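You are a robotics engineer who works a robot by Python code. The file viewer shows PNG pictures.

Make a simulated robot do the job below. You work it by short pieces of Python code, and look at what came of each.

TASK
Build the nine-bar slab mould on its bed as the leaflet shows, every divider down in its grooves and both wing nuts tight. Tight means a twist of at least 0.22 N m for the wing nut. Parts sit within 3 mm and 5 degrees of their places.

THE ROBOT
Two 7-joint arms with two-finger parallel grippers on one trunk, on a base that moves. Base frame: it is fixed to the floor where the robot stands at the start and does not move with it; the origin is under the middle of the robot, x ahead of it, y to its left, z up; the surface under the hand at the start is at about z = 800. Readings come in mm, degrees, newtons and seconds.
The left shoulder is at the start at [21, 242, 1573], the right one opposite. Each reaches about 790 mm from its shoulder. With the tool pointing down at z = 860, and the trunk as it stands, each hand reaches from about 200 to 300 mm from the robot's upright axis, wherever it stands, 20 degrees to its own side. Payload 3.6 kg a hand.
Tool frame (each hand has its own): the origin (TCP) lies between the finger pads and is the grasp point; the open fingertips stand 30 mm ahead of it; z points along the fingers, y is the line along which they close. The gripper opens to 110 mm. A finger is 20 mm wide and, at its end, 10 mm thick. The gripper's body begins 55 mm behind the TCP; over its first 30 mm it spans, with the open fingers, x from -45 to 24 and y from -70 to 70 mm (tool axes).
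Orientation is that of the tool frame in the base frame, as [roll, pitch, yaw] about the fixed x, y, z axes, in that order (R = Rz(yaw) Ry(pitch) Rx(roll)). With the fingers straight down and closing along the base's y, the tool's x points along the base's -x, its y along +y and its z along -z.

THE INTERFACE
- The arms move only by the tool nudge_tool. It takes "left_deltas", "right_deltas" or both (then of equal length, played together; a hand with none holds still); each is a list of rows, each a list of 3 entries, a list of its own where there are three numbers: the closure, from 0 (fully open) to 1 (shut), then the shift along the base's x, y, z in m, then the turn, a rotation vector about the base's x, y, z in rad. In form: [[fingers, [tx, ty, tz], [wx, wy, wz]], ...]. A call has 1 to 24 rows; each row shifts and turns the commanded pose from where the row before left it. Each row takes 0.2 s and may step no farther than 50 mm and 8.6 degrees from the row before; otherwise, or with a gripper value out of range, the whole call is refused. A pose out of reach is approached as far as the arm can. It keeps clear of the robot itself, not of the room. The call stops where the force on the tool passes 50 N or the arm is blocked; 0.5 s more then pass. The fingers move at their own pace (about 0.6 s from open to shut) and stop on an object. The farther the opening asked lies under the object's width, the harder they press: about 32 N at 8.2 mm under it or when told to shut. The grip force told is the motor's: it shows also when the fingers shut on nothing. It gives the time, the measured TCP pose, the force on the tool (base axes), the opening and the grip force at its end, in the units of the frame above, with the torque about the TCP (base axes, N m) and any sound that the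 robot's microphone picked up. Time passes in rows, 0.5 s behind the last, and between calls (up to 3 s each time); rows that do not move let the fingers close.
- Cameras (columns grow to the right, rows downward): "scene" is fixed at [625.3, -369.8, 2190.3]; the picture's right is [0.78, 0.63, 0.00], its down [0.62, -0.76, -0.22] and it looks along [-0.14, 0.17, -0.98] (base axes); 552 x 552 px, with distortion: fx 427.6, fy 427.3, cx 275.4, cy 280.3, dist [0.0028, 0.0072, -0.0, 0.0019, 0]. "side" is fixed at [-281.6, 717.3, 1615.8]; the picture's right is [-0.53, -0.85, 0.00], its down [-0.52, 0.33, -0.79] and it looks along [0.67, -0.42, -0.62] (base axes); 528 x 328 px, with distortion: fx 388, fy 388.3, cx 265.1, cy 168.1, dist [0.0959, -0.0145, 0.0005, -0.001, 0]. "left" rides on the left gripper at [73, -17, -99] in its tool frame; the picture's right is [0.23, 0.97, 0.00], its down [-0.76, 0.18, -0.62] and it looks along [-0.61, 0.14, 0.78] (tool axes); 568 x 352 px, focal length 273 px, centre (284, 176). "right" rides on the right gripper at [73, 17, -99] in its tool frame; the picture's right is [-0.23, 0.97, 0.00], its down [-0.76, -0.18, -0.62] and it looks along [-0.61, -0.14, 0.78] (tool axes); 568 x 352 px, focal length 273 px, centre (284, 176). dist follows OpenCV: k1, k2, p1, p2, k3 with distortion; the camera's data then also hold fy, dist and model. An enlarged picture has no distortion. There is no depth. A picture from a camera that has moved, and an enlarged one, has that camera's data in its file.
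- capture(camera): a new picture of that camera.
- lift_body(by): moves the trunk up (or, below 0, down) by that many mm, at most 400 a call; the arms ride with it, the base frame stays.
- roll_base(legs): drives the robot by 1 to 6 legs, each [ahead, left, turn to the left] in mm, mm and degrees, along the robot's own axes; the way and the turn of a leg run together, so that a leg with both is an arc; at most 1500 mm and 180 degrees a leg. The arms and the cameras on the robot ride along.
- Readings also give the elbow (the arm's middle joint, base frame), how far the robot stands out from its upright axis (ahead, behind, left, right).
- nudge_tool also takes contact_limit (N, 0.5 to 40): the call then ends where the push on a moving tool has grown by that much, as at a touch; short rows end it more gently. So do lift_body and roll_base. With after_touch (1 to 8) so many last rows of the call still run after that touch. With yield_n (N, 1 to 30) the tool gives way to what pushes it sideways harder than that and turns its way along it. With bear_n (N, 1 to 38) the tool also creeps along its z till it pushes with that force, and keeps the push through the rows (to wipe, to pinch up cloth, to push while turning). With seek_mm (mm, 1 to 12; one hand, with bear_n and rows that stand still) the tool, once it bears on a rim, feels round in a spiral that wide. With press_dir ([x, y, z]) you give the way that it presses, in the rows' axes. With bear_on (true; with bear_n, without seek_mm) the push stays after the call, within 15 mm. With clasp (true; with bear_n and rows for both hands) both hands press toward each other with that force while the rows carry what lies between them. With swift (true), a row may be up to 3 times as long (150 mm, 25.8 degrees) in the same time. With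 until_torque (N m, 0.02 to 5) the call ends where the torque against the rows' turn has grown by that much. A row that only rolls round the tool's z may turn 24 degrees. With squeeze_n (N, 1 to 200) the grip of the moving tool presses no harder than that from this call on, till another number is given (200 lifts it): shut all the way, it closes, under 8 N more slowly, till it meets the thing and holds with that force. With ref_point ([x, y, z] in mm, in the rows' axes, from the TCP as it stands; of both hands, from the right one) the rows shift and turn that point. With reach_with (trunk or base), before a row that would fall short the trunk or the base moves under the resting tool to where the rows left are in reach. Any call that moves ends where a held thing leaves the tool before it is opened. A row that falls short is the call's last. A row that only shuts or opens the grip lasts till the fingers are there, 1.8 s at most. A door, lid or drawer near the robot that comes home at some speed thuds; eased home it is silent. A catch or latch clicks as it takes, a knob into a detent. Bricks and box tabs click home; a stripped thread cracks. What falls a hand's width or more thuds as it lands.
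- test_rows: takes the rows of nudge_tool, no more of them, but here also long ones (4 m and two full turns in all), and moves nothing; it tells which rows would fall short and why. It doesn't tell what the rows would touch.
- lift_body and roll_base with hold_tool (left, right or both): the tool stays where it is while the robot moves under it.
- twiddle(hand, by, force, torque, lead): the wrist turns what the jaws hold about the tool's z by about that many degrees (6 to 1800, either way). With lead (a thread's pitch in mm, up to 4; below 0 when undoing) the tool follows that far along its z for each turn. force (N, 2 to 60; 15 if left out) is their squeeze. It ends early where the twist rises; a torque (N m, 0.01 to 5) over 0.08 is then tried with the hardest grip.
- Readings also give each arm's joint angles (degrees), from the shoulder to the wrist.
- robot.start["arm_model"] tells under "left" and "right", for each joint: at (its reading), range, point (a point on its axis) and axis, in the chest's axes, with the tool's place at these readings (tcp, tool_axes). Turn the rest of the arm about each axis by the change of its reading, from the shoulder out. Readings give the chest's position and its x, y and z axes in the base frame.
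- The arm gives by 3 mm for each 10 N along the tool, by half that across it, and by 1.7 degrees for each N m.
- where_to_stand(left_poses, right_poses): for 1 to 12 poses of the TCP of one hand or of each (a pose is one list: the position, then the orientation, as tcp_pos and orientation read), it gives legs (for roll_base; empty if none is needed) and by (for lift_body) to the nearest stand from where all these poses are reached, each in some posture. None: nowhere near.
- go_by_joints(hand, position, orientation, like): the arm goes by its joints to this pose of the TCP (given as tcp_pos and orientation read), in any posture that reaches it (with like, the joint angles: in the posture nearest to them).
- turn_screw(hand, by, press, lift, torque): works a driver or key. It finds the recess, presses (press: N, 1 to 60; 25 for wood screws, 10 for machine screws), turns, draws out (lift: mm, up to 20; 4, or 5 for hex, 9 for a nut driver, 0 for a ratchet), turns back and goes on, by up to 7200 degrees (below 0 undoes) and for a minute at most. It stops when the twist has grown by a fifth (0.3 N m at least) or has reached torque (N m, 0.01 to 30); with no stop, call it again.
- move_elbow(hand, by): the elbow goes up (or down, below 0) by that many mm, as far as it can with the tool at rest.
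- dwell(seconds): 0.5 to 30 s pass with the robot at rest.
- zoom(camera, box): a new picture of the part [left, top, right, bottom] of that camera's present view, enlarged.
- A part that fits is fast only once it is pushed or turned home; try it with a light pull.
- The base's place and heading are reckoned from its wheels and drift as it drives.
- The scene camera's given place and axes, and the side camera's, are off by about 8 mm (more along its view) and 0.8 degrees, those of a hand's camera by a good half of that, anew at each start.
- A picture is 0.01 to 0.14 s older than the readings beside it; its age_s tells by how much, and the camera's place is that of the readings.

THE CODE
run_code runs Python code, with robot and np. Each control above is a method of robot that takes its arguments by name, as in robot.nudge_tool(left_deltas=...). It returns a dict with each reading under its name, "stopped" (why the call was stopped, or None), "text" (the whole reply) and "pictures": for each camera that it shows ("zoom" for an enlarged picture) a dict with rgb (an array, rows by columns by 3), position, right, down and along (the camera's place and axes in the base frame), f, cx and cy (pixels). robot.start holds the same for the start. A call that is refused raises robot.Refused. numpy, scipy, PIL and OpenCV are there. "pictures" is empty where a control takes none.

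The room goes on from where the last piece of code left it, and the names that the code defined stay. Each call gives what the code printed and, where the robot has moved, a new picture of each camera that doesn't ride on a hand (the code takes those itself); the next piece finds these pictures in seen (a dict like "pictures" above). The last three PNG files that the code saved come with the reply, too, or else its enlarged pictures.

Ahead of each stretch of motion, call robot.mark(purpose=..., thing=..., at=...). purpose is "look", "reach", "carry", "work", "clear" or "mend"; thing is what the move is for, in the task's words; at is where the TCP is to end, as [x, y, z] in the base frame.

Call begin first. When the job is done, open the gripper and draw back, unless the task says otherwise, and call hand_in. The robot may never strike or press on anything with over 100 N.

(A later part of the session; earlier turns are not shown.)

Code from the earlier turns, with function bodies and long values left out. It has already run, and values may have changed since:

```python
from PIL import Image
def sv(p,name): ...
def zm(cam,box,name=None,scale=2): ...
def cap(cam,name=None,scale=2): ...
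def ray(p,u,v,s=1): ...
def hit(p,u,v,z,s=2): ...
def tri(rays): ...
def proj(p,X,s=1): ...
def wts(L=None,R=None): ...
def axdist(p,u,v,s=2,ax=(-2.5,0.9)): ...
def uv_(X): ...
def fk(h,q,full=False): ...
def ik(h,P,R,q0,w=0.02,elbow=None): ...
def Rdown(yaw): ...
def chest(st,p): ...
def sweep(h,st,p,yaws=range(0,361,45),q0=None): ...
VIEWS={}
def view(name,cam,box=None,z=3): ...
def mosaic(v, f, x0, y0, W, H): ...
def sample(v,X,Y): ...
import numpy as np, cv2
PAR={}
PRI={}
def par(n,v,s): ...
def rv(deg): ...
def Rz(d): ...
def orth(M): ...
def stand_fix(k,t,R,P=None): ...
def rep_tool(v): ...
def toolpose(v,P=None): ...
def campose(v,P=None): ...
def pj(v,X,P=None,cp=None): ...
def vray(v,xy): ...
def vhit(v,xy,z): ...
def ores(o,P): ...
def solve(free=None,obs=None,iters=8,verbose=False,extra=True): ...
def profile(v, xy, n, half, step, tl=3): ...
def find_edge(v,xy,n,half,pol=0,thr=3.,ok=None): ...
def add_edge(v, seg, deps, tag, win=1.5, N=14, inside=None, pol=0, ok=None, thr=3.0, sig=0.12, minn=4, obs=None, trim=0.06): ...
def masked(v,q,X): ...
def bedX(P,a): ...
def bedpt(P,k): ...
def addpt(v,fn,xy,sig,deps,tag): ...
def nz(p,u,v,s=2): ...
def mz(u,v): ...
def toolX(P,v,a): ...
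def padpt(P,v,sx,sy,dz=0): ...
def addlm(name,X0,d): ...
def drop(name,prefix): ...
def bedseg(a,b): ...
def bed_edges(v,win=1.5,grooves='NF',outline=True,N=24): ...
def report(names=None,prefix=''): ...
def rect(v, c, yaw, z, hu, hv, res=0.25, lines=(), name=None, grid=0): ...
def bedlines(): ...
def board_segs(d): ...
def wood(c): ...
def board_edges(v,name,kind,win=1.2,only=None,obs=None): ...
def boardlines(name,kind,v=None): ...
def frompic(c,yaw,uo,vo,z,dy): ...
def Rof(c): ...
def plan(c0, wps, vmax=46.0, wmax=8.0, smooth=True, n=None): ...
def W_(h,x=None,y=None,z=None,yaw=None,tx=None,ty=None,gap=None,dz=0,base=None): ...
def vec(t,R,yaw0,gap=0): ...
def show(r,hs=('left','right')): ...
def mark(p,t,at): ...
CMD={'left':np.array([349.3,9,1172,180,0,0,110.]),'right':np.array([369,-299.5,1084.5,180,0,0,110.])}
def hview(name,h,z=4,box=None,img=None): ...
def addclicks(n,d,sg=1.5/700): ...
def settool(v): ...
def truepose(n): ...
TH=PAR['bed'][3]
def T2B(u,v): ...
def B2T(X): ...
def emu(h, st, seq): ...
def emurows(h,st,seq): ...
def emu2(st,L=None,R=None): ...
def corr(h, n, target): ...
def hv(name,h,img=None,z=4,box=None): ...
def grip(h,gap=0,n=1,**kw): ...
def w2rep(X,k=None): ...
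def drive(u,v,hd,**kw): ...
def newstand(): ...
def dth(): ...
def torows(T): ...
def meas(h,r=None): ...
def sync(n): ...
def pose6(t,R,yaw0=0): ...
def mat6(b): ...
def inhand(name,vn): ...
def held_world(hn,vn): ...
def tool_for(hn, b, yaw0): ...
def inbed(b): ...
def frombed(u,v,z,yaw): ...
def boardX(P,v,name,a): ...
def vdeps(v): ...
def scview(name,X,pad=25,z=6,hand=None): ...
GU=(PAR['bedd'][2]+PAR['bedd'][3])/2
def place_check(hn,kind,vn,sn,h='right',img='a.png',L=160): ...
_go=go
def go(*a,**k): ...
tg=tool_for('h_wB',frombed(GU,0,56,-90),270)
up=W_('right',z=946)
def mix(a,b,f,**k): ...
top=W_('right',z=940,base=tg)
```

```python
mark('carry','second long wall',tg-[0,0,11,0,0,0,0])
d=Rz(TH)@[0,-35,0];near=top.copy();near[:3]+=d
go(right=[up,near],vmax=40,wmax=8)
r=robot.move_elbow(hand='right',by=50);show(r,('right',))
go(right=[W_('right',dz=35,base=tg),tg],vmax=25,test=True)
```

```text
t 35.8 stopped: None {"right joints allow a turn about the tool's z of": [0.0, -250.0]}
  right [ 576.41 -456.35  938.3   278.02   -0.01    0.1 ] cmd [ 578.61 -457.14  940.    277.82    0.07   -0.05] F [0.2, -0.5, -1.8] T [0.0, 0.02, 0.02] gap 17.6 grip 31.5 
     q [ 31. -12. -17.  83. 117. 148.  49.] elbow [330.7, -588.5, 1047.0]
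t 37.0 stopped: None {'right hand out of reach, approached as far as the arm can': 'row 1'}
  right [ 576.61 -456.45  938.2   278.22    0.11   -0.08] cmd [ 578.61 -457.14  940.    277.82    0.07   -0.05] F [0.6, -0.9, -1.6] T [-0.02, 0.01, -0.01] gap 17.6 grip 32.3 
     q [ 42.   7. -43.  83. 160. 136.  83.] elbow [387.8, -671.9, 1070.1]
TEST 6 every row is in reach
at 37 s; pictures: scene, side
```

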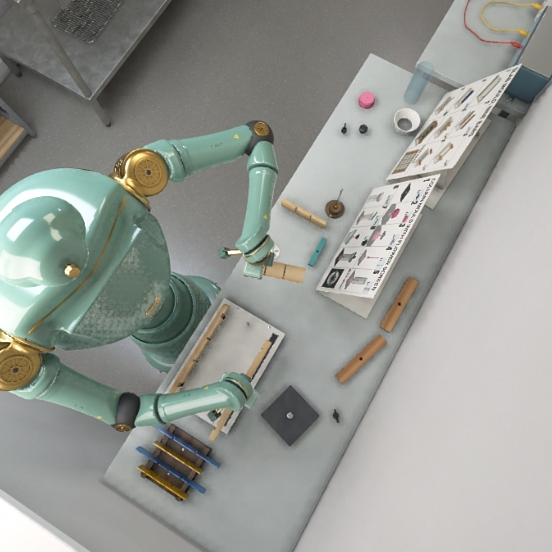

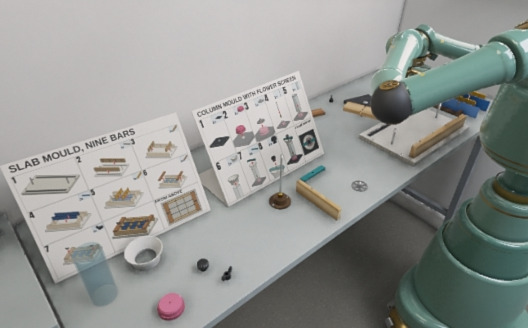

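```python
place_check('h_wB','long','r12','sc6')
tg=tool_for('h_wB',frombed(GU,0,56,-90),270)
mark('carry','second long wall',tg-[0,0,11,0,0,0,0])
go(right=[W_('right',dz=35,base=tg),tg],vmax=25)
place_check('h_wB','long','r13','sc7')
```

```text
r12 cam-implied minus reading (tool axes) [ 1.86  0.28 -0.96] [-0.11  0.13  0.16]
r12 bed_iFLiFR 0.05/0.03(6) h_wB:back1 -0.08/0.02(5) h_wB:nf2 -0.12/0.03(4) h_wB:na2 -0.10/0.01(5) h_wB:nb2 -0.19/0.00(3)
sc6 h_wB:front0 0.04/0.07(14) h_wB:front1 -0.01/0.05(14) h_wB:front3 -0.05/0.04(9) h_wB:front4 -0.05/0.06(14) h_wB:nf0 -0.02/0.02(5) h_wB:na0 0.21/0.01(5) h_wB:nb0 0.07/0.02(5) h_wB:nf3 -0.03/0.03(5) h_wB:nb3 0.12/0.02(5)
h_wB [-1.89  0.57 -2.5  -0.   -0.09  0.1 ] in bed [ 88.44 -35.3  122.9   -0.07  -0.14 -89.83] sd [0.07 0.09 0.53 0.07 0.04 0.04]
sync r12 [ 576.78 -457.7   940.37  278.01    0.04   -0.14] moved by [-1.83 -0.56  0.37  0.19 -0.04 -0.09]
t 38.6 stopped: None {"right joints allow a turn about the tool's z of": [30.0, -260.0]}
  right [ 573.66 -423.05  871.9   278.22    0.11   -0.08] cmd [ 573.75 -422.48  873.46  277.84    0.09    0.01] F [0.4, -0.2, -2.0] T [0.0, 0.02, 0.01] gap 17.6 grip 31.7 
     q [ 33.  -8. -29.  69. 145. 122.  78.] elbow [344.0, -601.9, 1047.1]
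r13 cam-implied minus reading (tool axes) [ 0.15  0.91 -2.34] [-0.09  0.07  0.09]
r13 bed_cFLcFR -0.01/0.02(9) h_wB:back1 -0.05/0.01(4) h_wB:nf2 -0.10/0.06(4) h_wB:na2 -0.12/0.01(5) h_wB:nb2 -0.18/0.01(4)
sc7 h_wB:front0 0.04/0.06(14) h_wB:front1 -0.03/0.07(14) h_wB:front3 -0.01/0.06(9) h_wB:front4 -0.02/0.04(14) h_wB:nf0 0.05/0.03(5) h_wB:na0 0.13/0.02(5) h_wB:nb0 0.02/0.04(5) h_wB:na1 0.23/0.02(5) h_wB:nf3 -0.00/0.02(5) h_wB:na3 -0.22/0.17(3) h_wB:nb3 0.17/0.01(5)
h_wB [-1.89  0.57 -2.49  0.02 -0.11  0.1 ] in bed [ 89.05  -0.46  56.83  -0.08  -0.06 -89.74] sd [0.05 0.07 0.29 0.07 0.07 0.02]
sync r13 [ 572.57 -423.11  874.29  278.11    0.04   -0.04] moved by [-1.18 -0.63  0.82  0.27 -0.04 -0.05]
at 39 s; pictures: scene, side, b.png, a.png
```

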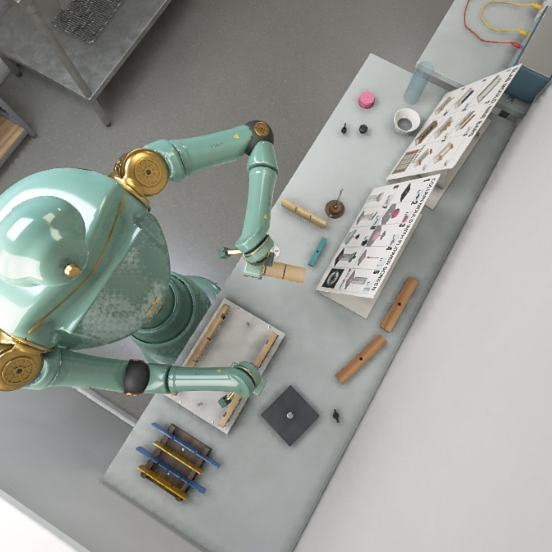

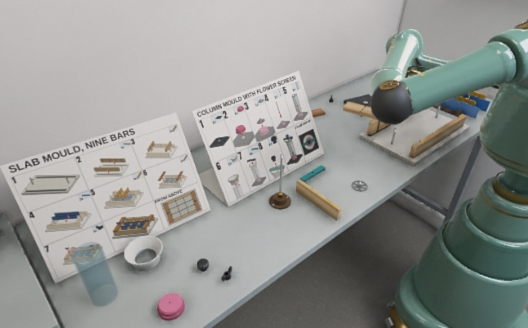

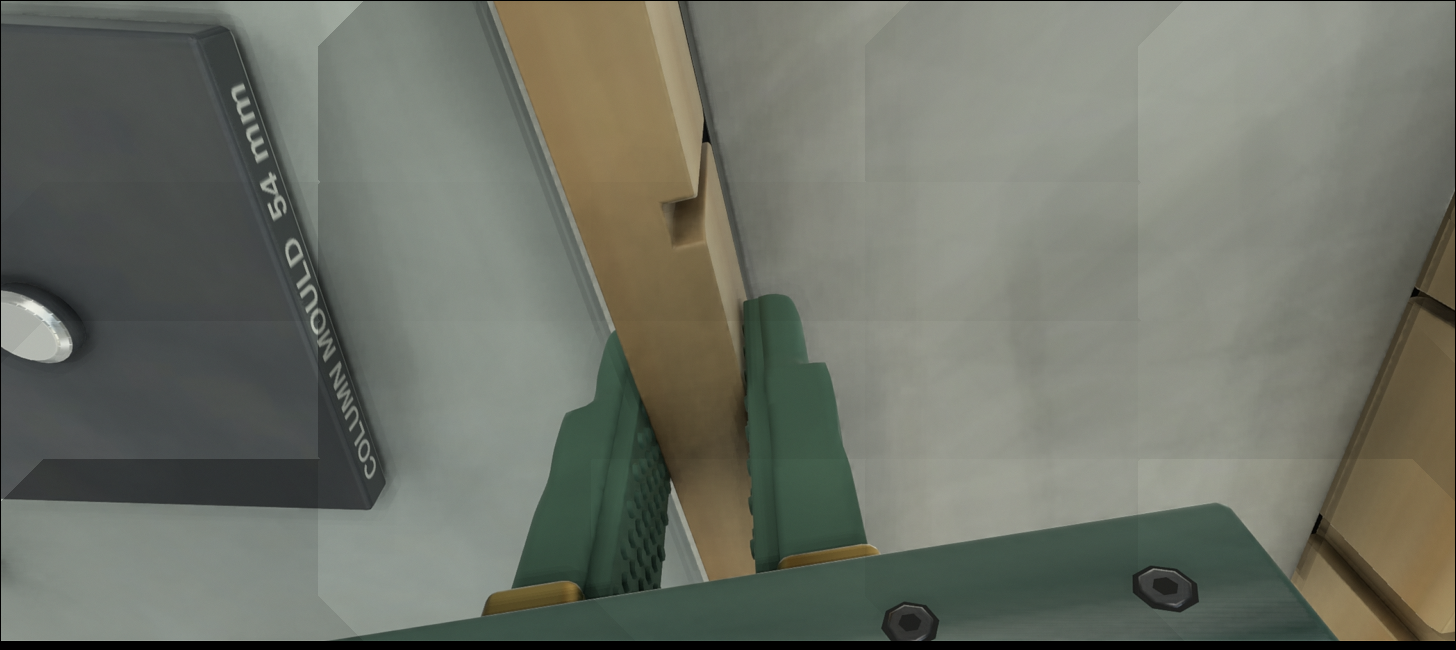

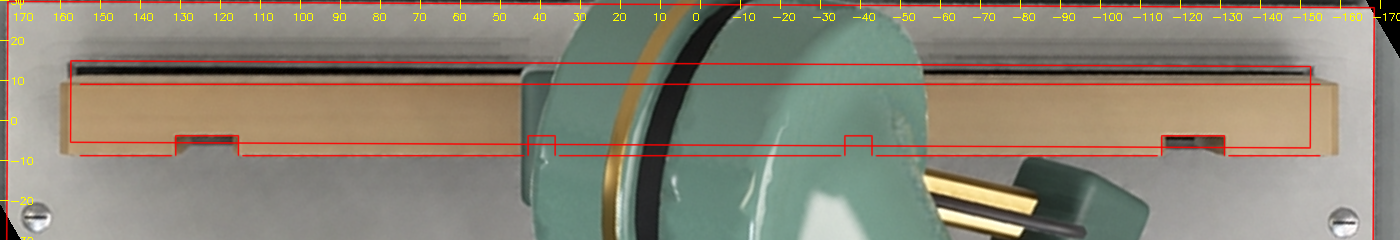

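```python
tg=tool_for('h_wB',frombed(GU-.15,-.35,53.5,-89.96),270)
mark('carry','second long wall',tg-[0,0,8,0,0,0,0])
r=go(right=[tg,W_('right',dz=-12,base=tg)],vmax=2.4,smooth=False,contact_limit=8)
place_check('h_wB','long','r14','sc8')
```

```text
t 40.9 stopped: stopped in row 7 (right hand): the force on the tool changed by as much as was asked; the commanded pose now lies on the row's line, as far along as the tool got {"right joints allow a turn about the tool's z of": [20.0, -260.0], 'stopped in row 7 (right hand)': "the force on the tool changed by as much as was asked; the commanded pose now lies on the row's line, as far along as the tool got"}
  right [ 573.96 -421.55  861.8   277.82   -0.01    0.1 ] cmd [ 573.65 -422.85  858.95  277.88    0.11    0.04] F [-1.2, 0.0, -1.1] T [-0.02, 0.04, 0.17] gap 17.6 grip 31.6 
     q [ 33. -10. -27.  66. 145. 119.  79.] elbow [338.8, -595.5, 1048.0]
r14 cam-implied minus reading (tool axes) [ 0.5   0.08 -0.99] [-0.02 -0.1  -0.07]
r14 bed_cFLcFR -0.00/0.02(8) h_wB:back1 -0.07/0.01(5) h_wB:nf2 -0.08/0.06(3) h_wB:na2 -0.12/0.01(5) h_wB:nb2 -0.17/0.00(4)
sc8 h_wB:front0 0.08/0.05(14) h_wB:front1 0.03/0.05(14) h_wB:front3 -0.01/0.10(12) h_wB:front4 0.09/0.06(13) h_wB:nf0 -0.15/0.04(5) h_wB:na0 0.01/0.01(5) h_wB:nb0 0.03/0.01(4) h_wB:na1 0.17/0.02(5) h_wB:nf3 -0.15/0.02(5) h_wB:nb3 0.13/0.03(5)
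h_wB [-1.89  0.58 -2.49  0.07 -0.14  0.1 ] in bed [ 90.69   0.92  45.18  -0.11   0.05 -89.99] sd [0.05 0.07 0.26 0.07 0.07 0.02]
sync r14 [ 574.   -421.52  862.63  277.86    0.02    0.12] moved by [0.04 0.03 0.83 0.04 0.03 0.02]
at 41 s; pictures: scene, side, b.png, a.png
```

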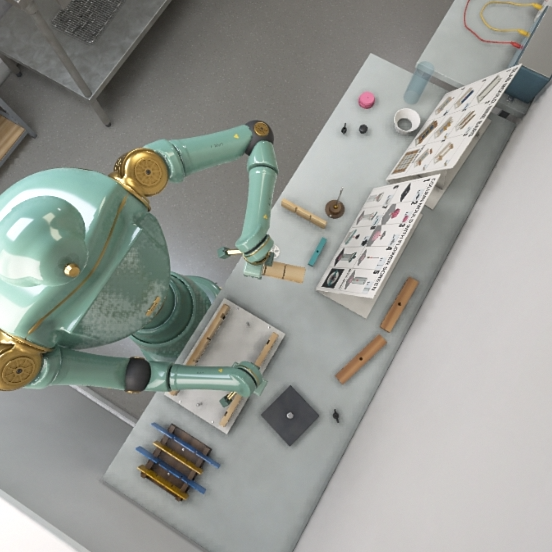

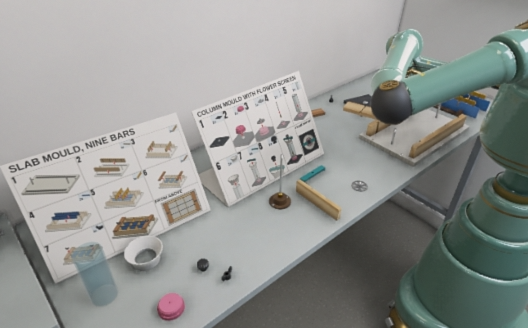

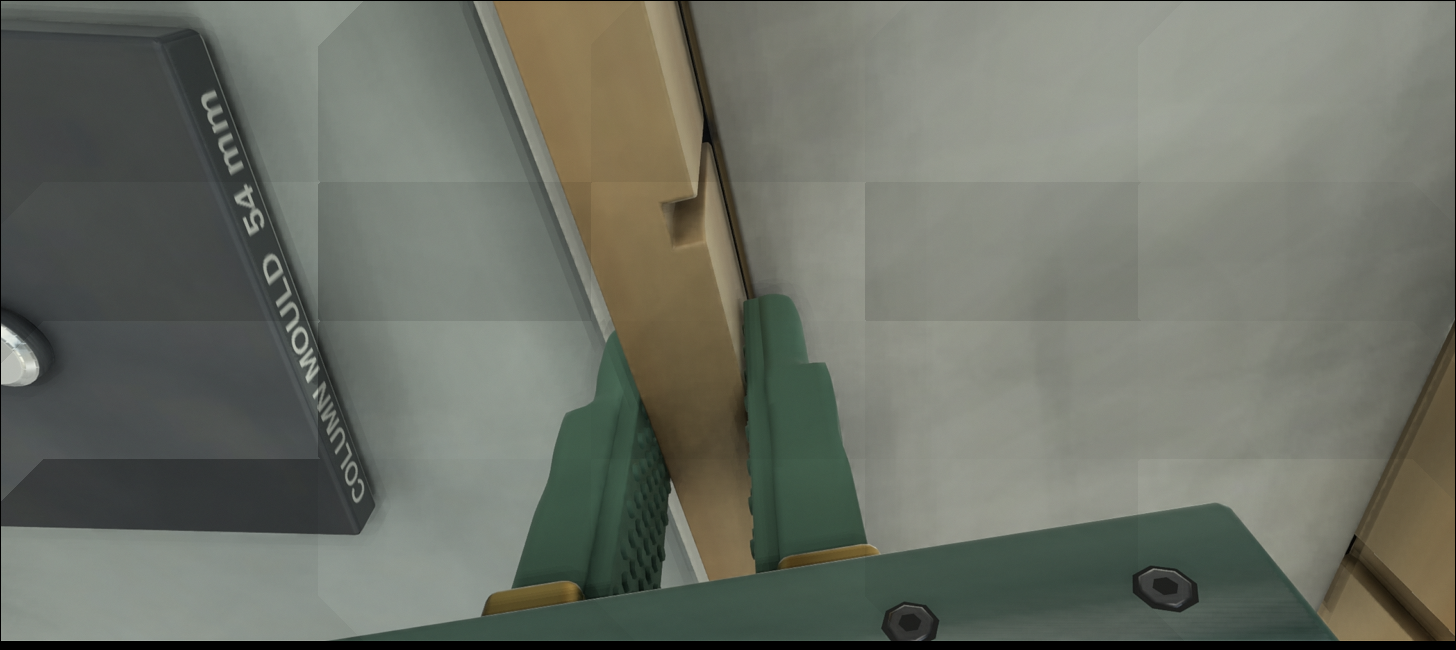

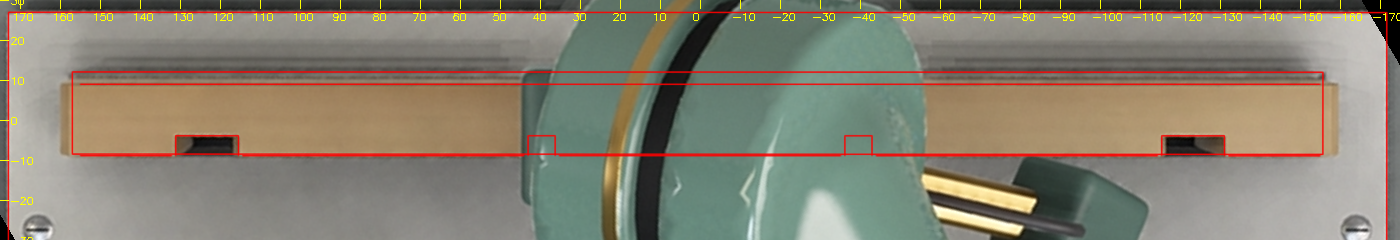

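```python
hw=held_world('h_wB','r14');par('pB',np.r_[hw[:2],hw[2],0,0,hw[5]],np.array([1,1,1,1e-6,1e-6,.3]))
# end wall in the left hand: rectify on its grooved face
v=VIEWS['l7'];tp=truepose('l7')
Image.fromarray(rect(v,tp,tp[3]-90,tp[2]-21.8,30,60,.1,(),None,10)).save('a.png')
def bedpose(u,v,z,yaw,tu=0,tv=0,gap=0):
    t=Rz(TH)@[tu,tv,0];return np.r_[bedX(PAR,[u,v,0])[0][:2],z,yaw+TH,t[0],t[1],gap]
TH=PAR['bed'][3]
def along(c,d,gap=None):
    c=c.copy();c[:3]+=Rof(c)@d
    if gap is not None: c[6]=gap
    return c
def hand_over(cu,cv,cz,ang):
    L=along(bedpose(cu,cv,cz,0,-ang),[50.5,0,-27.8]);R=along(bedpose(cu,cv,cz,360,90-ang,0,46),[-24,0,-28.5]);return L,R
def longtest(left=None,right=None):
    n=max(len(left or []),len(right or []));a={}
    for h,s in(('left',left),('right',right)):
        if s: a[h+'_deltas']=torows(np.array([CMD[h]]+s+[s[-1]]*(n-len(s))))
    print(robot.test_rows(**a)['text'])
for cv,ang in[(-50,45),(-70,55)]:
    L,R=hand_over(0,cv,925,ang);Rp=along(R,[0,0,-45])
    Lm=W_('left',yaw=160)
    longtest([Lm,(Lm+L)/2,L,L,L,along(L,[0,0,-60]),bedpose(-24,564,930,0),bedpose(-60,564,850,0)],[W_('right',z=925),(W_('right',z=925)+Rp)/2,Rp,R,R,R,bedpose(-24,-123,930,360),bedpose(-24,-123,865,360)])
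```

```text
right hand would fall short: row 4, 5, 6 (row 4: the arm would meet the robot's body; short by 8.0 mm and 0.0 degrees; another posture of the arm reaches the last pose; with reach_with the robot looks for a place from which the rows are in reach)
every row is in reach
at 41 s; pictures: scene, side, a.png
```

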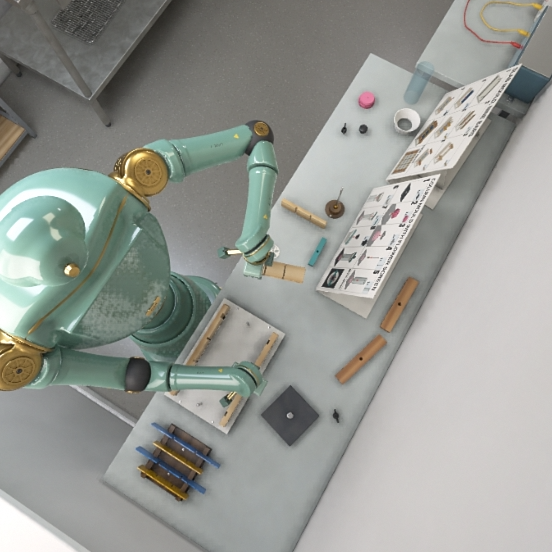

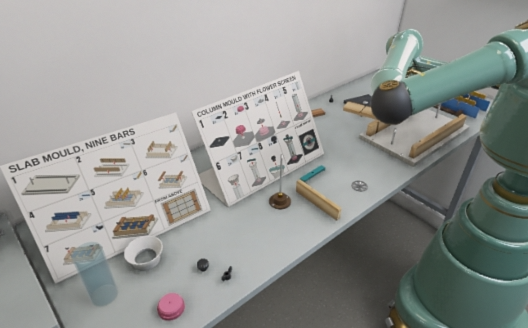

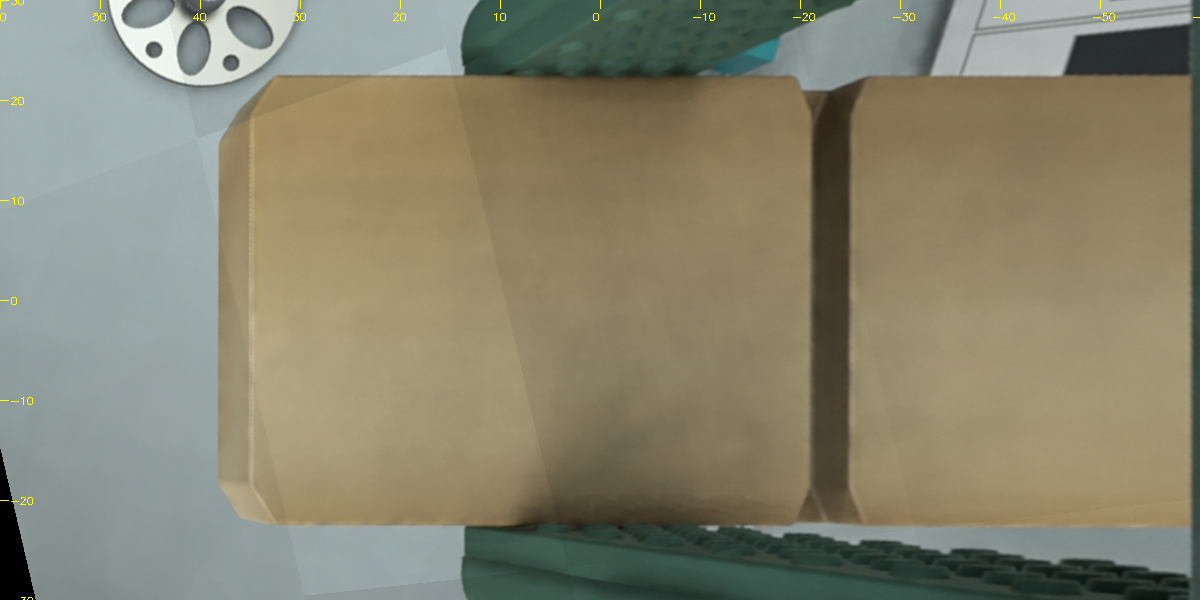

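```python
L,R=hand_over(0,-70,925,55);Rp=along(R,[0,0,-50],54);L[6]=0
mark('clear','second long wall',CMD['right']+[0,0,62,0,0,0,0])
grip('right',46)
go(left=[W_('left',yaw=170)],right=[W_('right',z=928)])
mark('mend','toppled end wall',R)
Lm=(CMD['left']+L)/2;Lm[2]+=15;Lm[:2]+=(Rz(TH)@[15,30,0])[:2]
go(left=[Lm,L],right=[W_('right',z=965,base=(CMD['right']+Rp)/2),Rp],wmax=8.3)
hv('r15','right','a.png');hv('l8','left','b.png')
```

```text
t 41.4 stopped: None {"right joints allow a turn about the tool's z of": [20.0, -260.0]}
  right [ 573.96 -421.95  861.5   277.92   -0.01    0.1 ] cmd [ 574.   -421.52  862.63  277.86    0.02    0.12] F [-0.3, 0.0, 0.9] T [-0.03, 0.03, -0.01] gap 45.8 grip 0.0 
     q [ 33. -10. -27.  66. 145. 119.  79.] elbow [338.8, -595.5, 1048.0]
t 43.1 stopped: None {"left joints allow a turn about the tool's z of": [280.0, -90.0], "right joints allow a turn about the tool's z of": [50.0, -260.0]}
  left [ 400.33 -156.81 1029.8   170.12    0.      0.  ] cmd [ 400.27 -152.78 1029.12  170.      0.04   -0.01] F [0.3, -0.7, -0.7] T [0.01, 0.0, -0.05] gap 44.2 grip 32.7 
     q [  52.   60.  -60.  131.  111. -120.   88.] elbow [219.4, 67.4, 1190.9]
  right [ 573.36 -421.25  929.6   277.82   -0.01    0.1 ] cmd [ 574.   -421.52  928.    277.86    0.02    0.12] F [-0.5, 0.6, -0.4] T [0.01, 0.03, 0.02] gap 45.8 grip 0.0 
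     q [ 38.  -5. -34.  77. 143. 138.  74.] elbow [363.5, -614.1, 1056.2]
t 48.4 stopped: None {"left joints allow a turn about the tool's z of": [40.0, -300.0], "right joints allow a turn about the tool's z of": [220.0, -130.0]}
  left [ 540.69 -474.9   942.6     8.27  -54.74   -7.84] cmd [ 541.16 -472.8   940.95    7.94  -54.47   -7.6 ] F [-0.2, 1.1, -0.8] T [0.05, -0.07, 0.04] gap 44.2 grip 31.9 
     q [  29.    3.  -38.   82.   85.  -79. -126.] elbow [264.0, -191.1, 1029.8]
  right [ 476.78 -550.91  987.2   367.83   34.53    5.07] cmd [ 476.74 -550.24  989.3   367.94   34.66    4.84] F [0.6, -0.3, 0.3] T [-0.01, -0.07, -0.02] gap 53.1 grip 0.0 
     q [ 10.   9.  -2. 120. 165. 153. -37.] elbow [251.3, -724.1, 995.2]
r15 cam-implied minus reading (tool axes) [ 0.92  0.64 -0.8 ] [-0.05  0.03 -0.18]
l8 cam-implied minus reading (tool axes) [0.18 0.28 1.26] [ 0.07 -0.03  0.05]
at 48 s; pictures: scene, side, a.png, b.png
```

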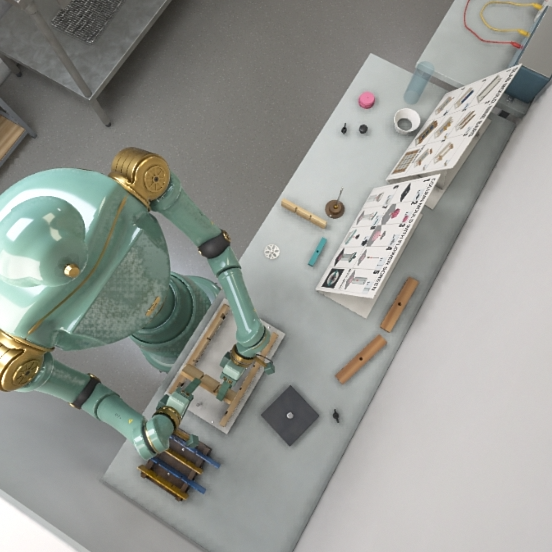

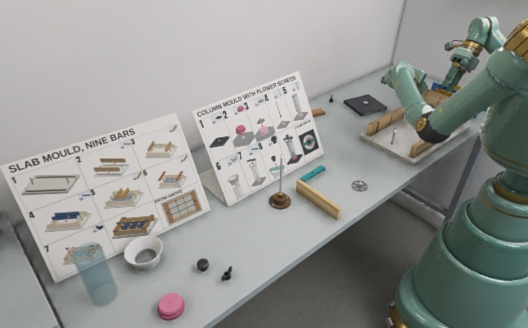

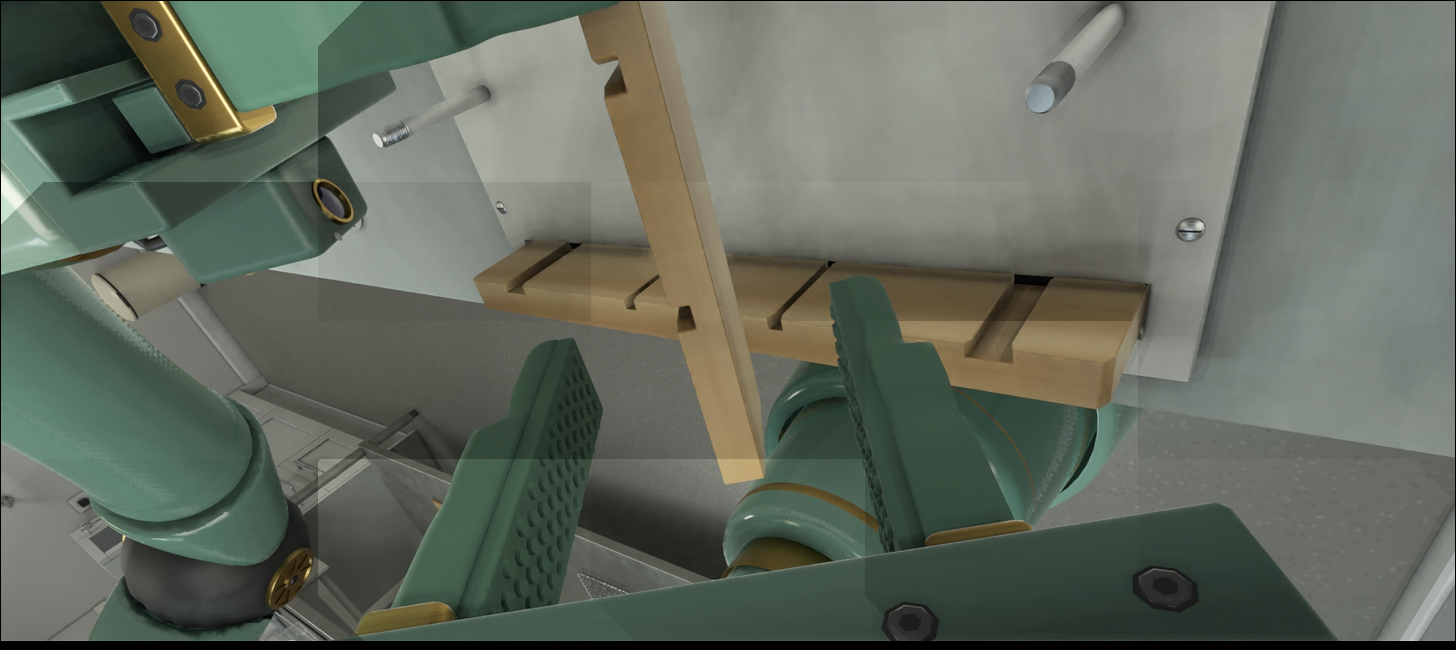

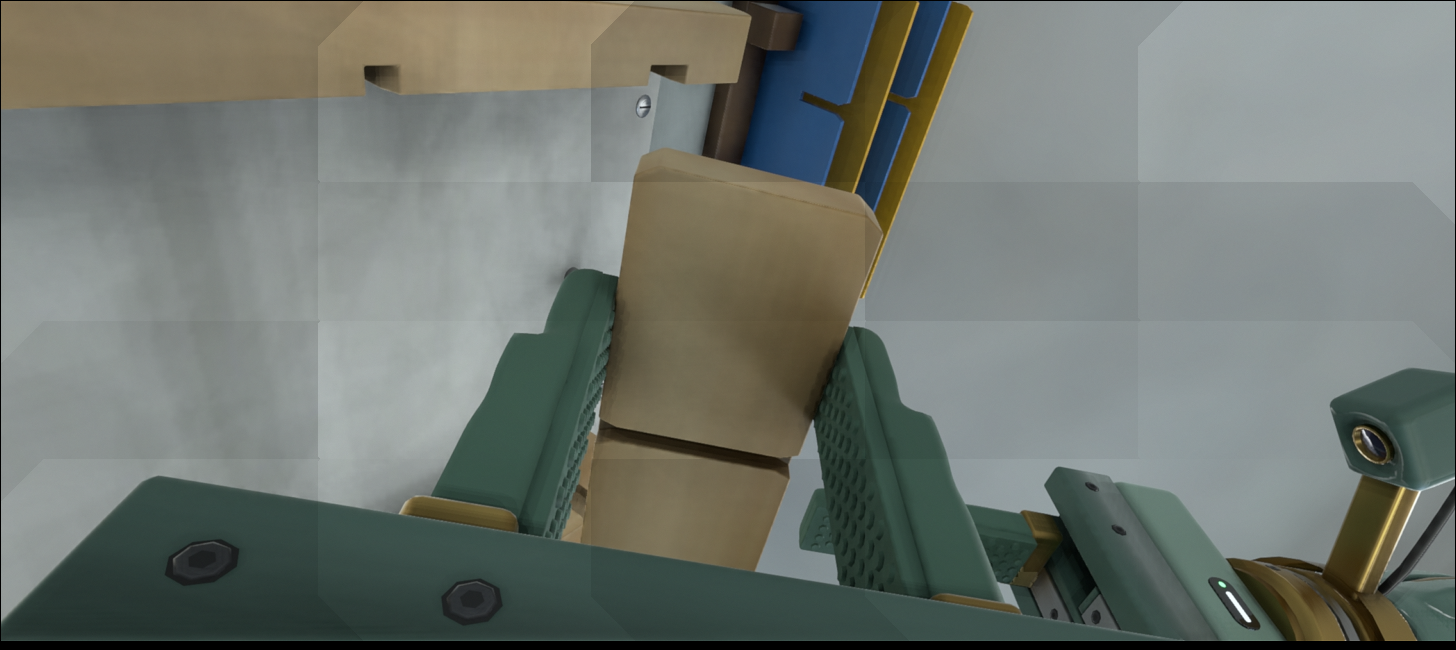

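```python
def overlay(v,lines,name,f=700,x0=-1.04,y0=-0.645,W=1456,H=650):
    im=mosaic(v,f,x0,y0,W,H).copy();t,R=campose(v)
    for L_ in lines:
        L_=np.array(L_)
        if (((L_-t)@R[:,2])<10).any(): continue
        q=(pj(v,L_)-[x0,y0])*f-.5
        cv2.polylines(im,[np.round(q*16).astype(np.int32)],False,(255,0,0),1,cv2.LINE_AA,4)
    Image.fromarray(im).save(name)
addclicks('r15',{'tNR':(1041,97),'tNL':(377,139),'sNR':(1191,229),'sNL':(501,207),'cNR':(1189,381)})
addclicks('l8',{'sFR':(643,106)})
solve(free=['v_r15','v_l8'],iters=4)
for w in(2,.8):
    bed_edges(VIEWS['r15'],w,grooves='');board_edges(VIEWS['r15'],'pA','long',w);board_edges(VIEWS['l8'],'pB','long',w);bed_edges(VIEWS['l8'],w,grooves='')
    solve(free=['v_r15','v_l8'],iters=4)
print(PAR['v_r15'],PAR['v_l8']);sync('r15');sync('l8')
t,Rl=toolpose(VIEWS['l8']);Rw=np.array([-Rl[:,0],Rl[:,2],Rl[:,1]]).T
par('x2',pose6(t+Rl@[-50.6,22.5,27.8],Rw,180),np.array([1.5,1.5,1.5,.4,.4,.4]));x0_=PAR['x2'].copy()
for w in(2.5,.8): board_edges(VIEWS['r15'],'x2','end',w);solve(free=['x2'],iters=4)
print(x0_,PAR['x2']);report(['r15','l8']);print('in right tool',inhand('x2','r15'))
overlay(VIEWS['r15'],boardlines('x2','end')+boardlines('pA','long'),'a.png')
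```

```text
[ 1.36  0.06 -1.98  0.11  0.05 -0.13] [ 2.37  0.44 -0.85  0.02 -0.04  0.01]
sync r15 [ 478.67 -551.28  985.36  367.77   34.63    5.01] moved by [ 1.93 -1.03 -3.95 -0.17 -0.03  0.18]
sync l8 [ 543.34 -475.73  942.5     8.23  -54.69   -7.85] moved by [ 2.18 -2.92  1.55  0.29 -0.22 -0.25]
[ 498.35 -518.25  945.18   34.38    5.    188.19] [ 496.1  -512.68  942.23   34.43    4.85  187.88]
r15 bed_cNLcFL -0.15/0.05(10) bed_cNRcFR -0.27/0.06(12) pA:back0 0.09/0.05(8) pA:back1 -0.05/0.05(13) pA:nf0 0.11/0.04(5) pA:na0 -0.26/0.02(5) pA:nb0 0.37/0.03(5) pA:nf1 -0.05/0.02(5) pA:na1 -0.12/0.02(5) pA:nb1 0.04/0.01(5) pA:nf2 0.02/0.02(5) pA:na2 0.02/0.01(5) pA:nb2 -0.25/0.02(5) pA:nf3 0.15/0.01(5) pA:na3 0.05/0.01(5) pA:nb3 -0.40/0.03(5) x2:front1 -0.08/0.01(8) x2:front2 -0.02/0.04(14) x2:nf0 0.12/0.02(5) x2:na0 -0.64/0.01(5) x2:nb0 -0.36/0.01(4) x2:nf1 0.11/0.00(5) x2:na1 0.07/0.02(4) x2:nb1 -0.01/0.01(5)
l8 pB:front2 0.00/0.01(9) pB:front3 -0.00/0.03(13) pB:front4 -0.03/0.07(11) pB:nf3 0.00/0.05(4) bed_cNRcFR 0.00/0.10(7)
in right tool [ 22.74   4.7  -55.8   -0.22  -0.12 180.15]
at 48 s; pictures: a.png
```

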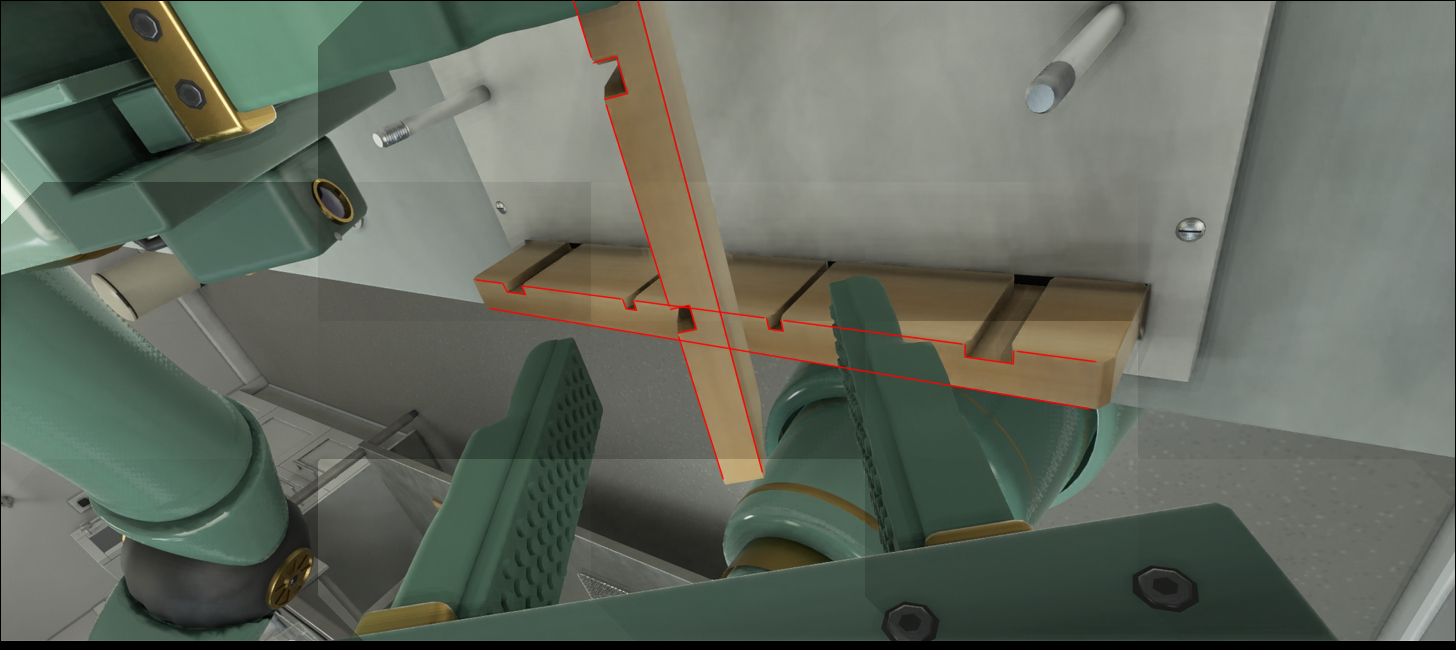

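```python
par('h_x2',[24,.4,-6,0,0,180],np.array([2,1,2,.3,.5,.3]))
R=np.r_[tool_for('h_x2',PAR['x2'],360)[:6],46]
mark('mend','toppled end wall',R)
go(right=[along(R,[0,0,-30],50),R],vmax=20)
hv('r16','right','a.png');PRI['v_r16'][0][:]=PAR['v_r15'];PAR['v_r16'][:]=PAR['v_r15']
for w in(2.5,.8):
    board_edges(VIEWS['r16'],'x2','end',w);board_edges(VIEWS['r16'],'pA','long',w);bed_edges(VIEWS['r16'],w,grooves='');solve(free=['v_r16','x2'],iters=4)
report(['r16']);print('in right tool',inhand('x2','r16'));sync('r16')
overlay(VIEWS['r16'],boardlines('x2','end')+boardlines('pA','long'),'a.png')
```

```text
t 49.9 stopped: None {"right joints allow a turn about the tool's z of": [20.0, -130.0]}
  right [ 469.63 -519.    948.7   367.83   34.33    5.04] cmd [ 472.85 -519.7   946.97  367.88   34.43    4.85] F [0.1, 0.1, 0.4] T [0.0, -0.01, -0.01] gap 46.4 grip 0.2 
     q [  6.  -0.  -2. 116. 158. 147. -40.] elbow [221.4, -675.8, 992.5]
r16 cam-implied minus reading (tool axes) [ 0.41 -0.38 -0.21] [0.08 0.09 0.03]
r16 x2:front1 -0.08/0.01(7) x2:front2 -0.13/0.02(11) x2:nf0 0.11/0.01(5) x2:na0 -0.28/0.02(5) x2:nb0 -0.62/0.02(5) x2:nf1 0.09/0.02(5) x2:na1 0.12/0.04(5) x2:nb1 0.16/0.05(5) pA:back0 0.05/0.04(9) pA:back1 -0.02/0.05(8) pA:nf0 0.13/0.06(4) pA:na0 0.15/0.02(5) pA:nb0 0.05/0.02(5) pA:nf1 -0.08/0.01(5) pA:na1 0.05/0.02(5) pA:nb1 -0.16/0.01(5) pA:nf2 -0.05/0.02(5) pA:na2 0.02/0.01(5) pA:nb2 -0.22/0.01(5) pA:nf3 0.10/0.07(5) pA:na3 -0.06/0.03(5) pA:nb3 -0.23/0.03(5) bed_cNLcFL -0.15/0.11(10) bed_cNRcFR 0.06/0.06(11)
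in right tool [ 25.68   0.15  -5.31   0.02   0.06 180.4 ]
sync r16 [ 471.44 -519.56  947.13  367.48   34.48    4.97] moved by [-1.41  0.13  0.16 -0.4   0.04  0.12]
at 50 s; pictures: scene, side, a.png
```

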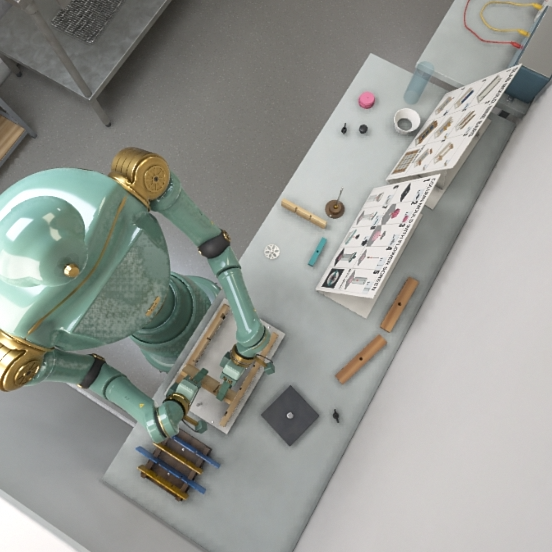

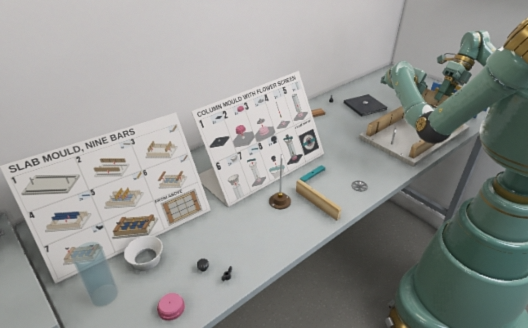

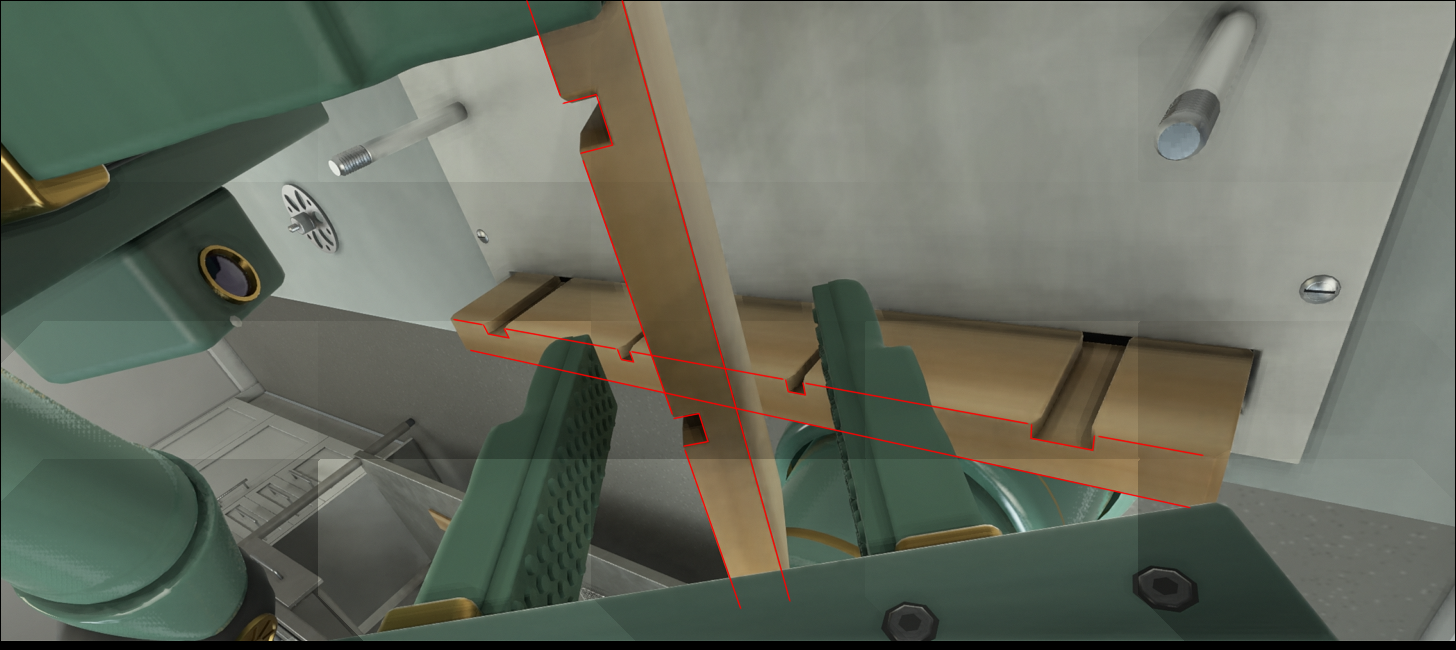

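```python
mark('mend','toppled end wall',CMD['right'])
grip('right');grip('left',72)
hv('r17','right','a.png');PAR['v_r17'][:]=PAR['v_r16']
par('h_x2',inhand('x2','r16'),np.array([1,.5,1,.3,.3,.3]));PRI['h_x2'][0][5]=180;PRI['h_x2'][0][1]=.3
for w in(2,.8): board_edges(VIEWS['r17'],'h_x2','end',w);solve(free=['h_x2'],iters=4)
print(PAR['h_x2']);report(['r17'])
```

```text
t 51.1 stopped: None {"right joints allow a turn about the tool's z of": [20.0, -130.0]}
  right [ 470.13 -519.1   948.6   367.53   34.46    4.87] cmd [ 471.44 -519.56  947.13  367.48   34.48    4.97] F [1.5, 1.8, -0.1] T [-0.03, -0.02, -0.09] gap 11.6 grip 32.0 
     q [  6.  -0.  -2. 116. 158. 147. -40.] elbow [223.6, -677.2, 990.9]
t 51.7 stopped: None {"left joints allow a turn about the tool's z of": [40.0, -300.0]}
  left [ 540.99 -472.6   942.2     8.17  -54.56   -7.72] cmd [ 543.34 -475.73  942.5     8.23  -54.69   -7.85] F [0.7, 0.8, -0.2] T [0.03, -0.02, -0.03] gap 72.2 grip 0.1 
     q [  29.    3.  -38.   82.   85.  -79. -126.] elbow [261.9, -188.3, 1026.9]
r17 cam-implied minus reading (tool axes) [ 0.51 -0.41 -0.25] [ 0.13  0.04 -0.08]
[ 25.4    0.66  -6.05   0.04   0.04 180.04]
r17 h_x2:front1 -0.08/0.01(10) h_x2:front2 0.02/0.03(9) h_x2:nf0 0.13/0.00(4) h_x2:na0 -0.39/0.01(5) h_x2:nb0 -0.43/0.02(5)
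at 52 s; pictures: scene, side, a.png
```

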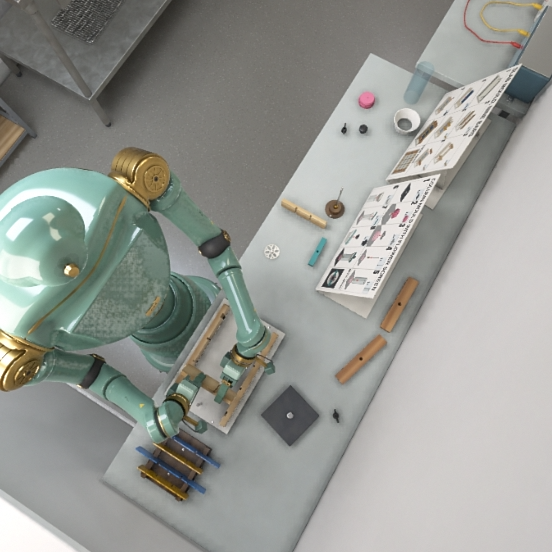

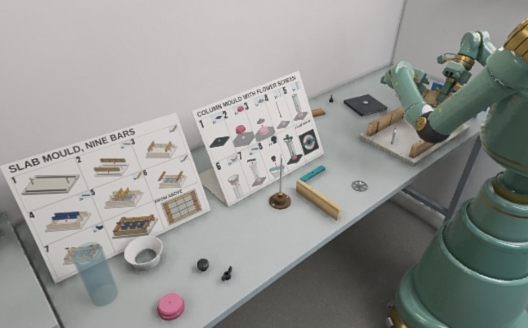

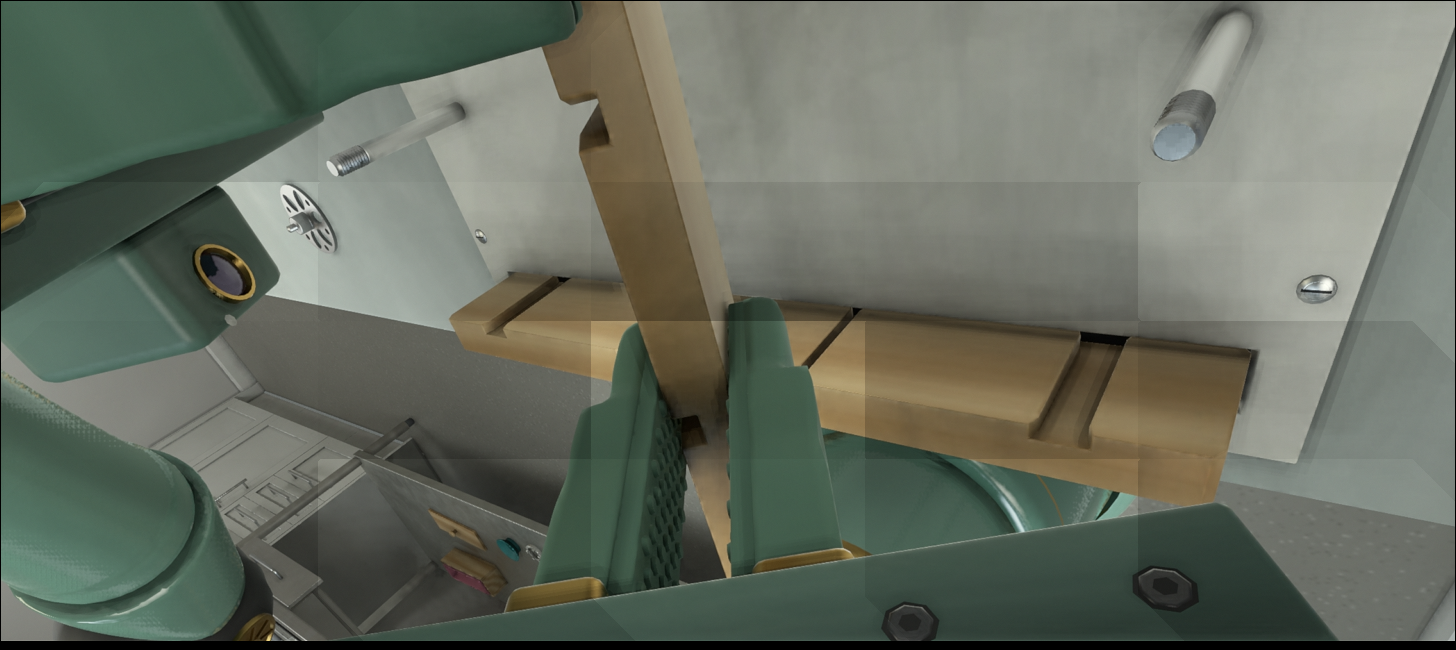

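```python
print(inbed(PAR['pA']),inbed(PAR['pB']))
PRI['pA'][0][:]=PAR['pA'];PRI['pB'][0][:]=PAR['pB']
e=PAR['e1'];g1=e[:3]+Rz(e[5])@[-25,0,0]
Lpre=np.array([g1[0],g1[1],925,e[5],0,0,64])
tg=tool_for('h_x2',frombed(.25,-123+.14,100,180.5),360)
mark('carry','end wall',tg-[0,0,55,0,0,0,0])
Lb=along(CMD['left'],[0,0,-70]);Lm=(Lb+Lpre)/2;Lm[2]=975
go(left=[Lb,Lm,W_('left',z=950,base=Lpre),Lpre],right=[W_('right',dz=15,base=tg),tg])
def refit_placed(sn,names,w=1.0):
    for n,k in names:
        board_edges(VIEWS[sn],n,k,w)
    solve(free=[n for n,k in names],iters=4)
    for n,k in names: print(n,inbed(PAR[n]))
def place_check2(hn,kind,vn,sn,h,others,L=100,fit=board_edges,lines=boardlines):
    hv(vn,h)
    hw=held_world(hn,vn);scview(sn,[hw[:3]+Rz(hw[5])@[s*L,t*20,0] for s in(1,-1) for t in(1,-1)],hand=vn)
    for w in(2.5,.8):
        bed_edges(VIEWS[vn],w,grooves='');fit(VIEWS[vn],hn,kind,min(w,1.2));fit(VIEWS[sn],hn,kind,w)
        for n,k in others: (board_edges if k in('long','end') else div_edges)(VIEWS[vn],n,k,w)
        s=solve(free=['v_'+vn,hn],iters=4)
    report([vn,sn]);hw=held_world(hn,vn);print(hn,PAR[hn],'in bed',inbed(hw),'sd',s['v_'+vn]);sync(vn)
    ol=[l for n,k in others for l in (boardlines if k in('long','end') else divlines)(n,k)]
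    rect(VIEWS[sn],hw,hw[5]+90,hw[2],30,L+15,.2,lines(hn,kind,VIEWS[sn])+ol,'a.png',10)
    overlay(VIEWS[vn],lines(hn,kind,VIEWS[vn])+ol+bedlines()[:1],'b.png')
place_check2('h_x2','end','r18','sc9','right',[('pA','long'),('pB','long')])
```

```text
[-90.2   -0.64  45.08   0.     0.    89.88] [ 90.69   0.92  45.18   0.     0.   -89.99]
t 55.7 stopped: None {"left joints allow a turn about the tool's z of": [20.0, -320.0], "right joints allow a turn about the tool's z of": [210.0, -170.0]}
  left [341.91 116.58 921.2    8.02   0.14   0.42] cmd [345.36 117.1  925.     8.23   0.     0.  ] F [-0.3, 0.3, 0.7] T [-0.01, 0.01, 0.01] gap 64.0 grip 0.0 
     q [ -13.   75.   -4.   98.   96.  -85. -146.] elbow [72.4, 91.1, 1215.0]
  right [ 476.07 -557.81  922.4   368.62    0.11   -0.08] cmd [ 476.81 -559.01  920.99  368.4    -0.03   -0.04] F [0.1, 0.2, -0.2] T [0.02, 0.03, -0.04] gap 11.6 grip 31.9 
     q [ 16.  16. -30. 115. 136. 156. -30.] elbow [279.5, -744.9, 1010.4]
r18 cam-implied minus reading (tool axes) [ 0.67 -0.14 -0.69] [-0.01 -0.15 -0.12]
r18 bed_cNRcFR -0.06/0.03(14) h_x2:front1 -0.07/0.02(12) h_x2:front2 0.09/0.08(5) h_x2:nf0 0.10/0.01(5) h_x2:na0 -0.52/0.02(5) h_x2:nb0 -0.43/0.04(4) pA:back0 -0.00/0.03(5) pA:back1 -0.05/0.02(14) pA:nf1 -0.10/0.02(5) pA:na1 -0.05/0.01(5) pA:nb1 -0.02/0.01(5) pA:nf2 -0.05/0.01(5) pA:na2 -0.07/0.01(5) pA:nb2 -0.14/0.01(5) pA:nf3 -0.03/0.04(5) pA:na3 -0.10/0.01(5) pA:nb3 -0.04/0.02(5)
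sc9 h_x2:back0 -0.01/0.09(14) h_x2:nf0 0.12/0.02(5) h_x2:na0 0.11/0.02(5) h_x2:nb0 -0.00/0.03(5)
h_x2 [ 25.78   0.25  -4.47   0.06  -0.06 180.07] in bed [   2.02 -120.47  102.71    0.19   -0.07  180.76] sd [0.09 0.08 0.13 0.03 0.06 0.03]
sync r18 [ 477.82 -556.17  922.14  368.64    0.14    0.01] moved by [1.01 2.84 1.15 0.24 0.17 0.05]
at 56 s; pictures: scene, side, a.png, b.png
```

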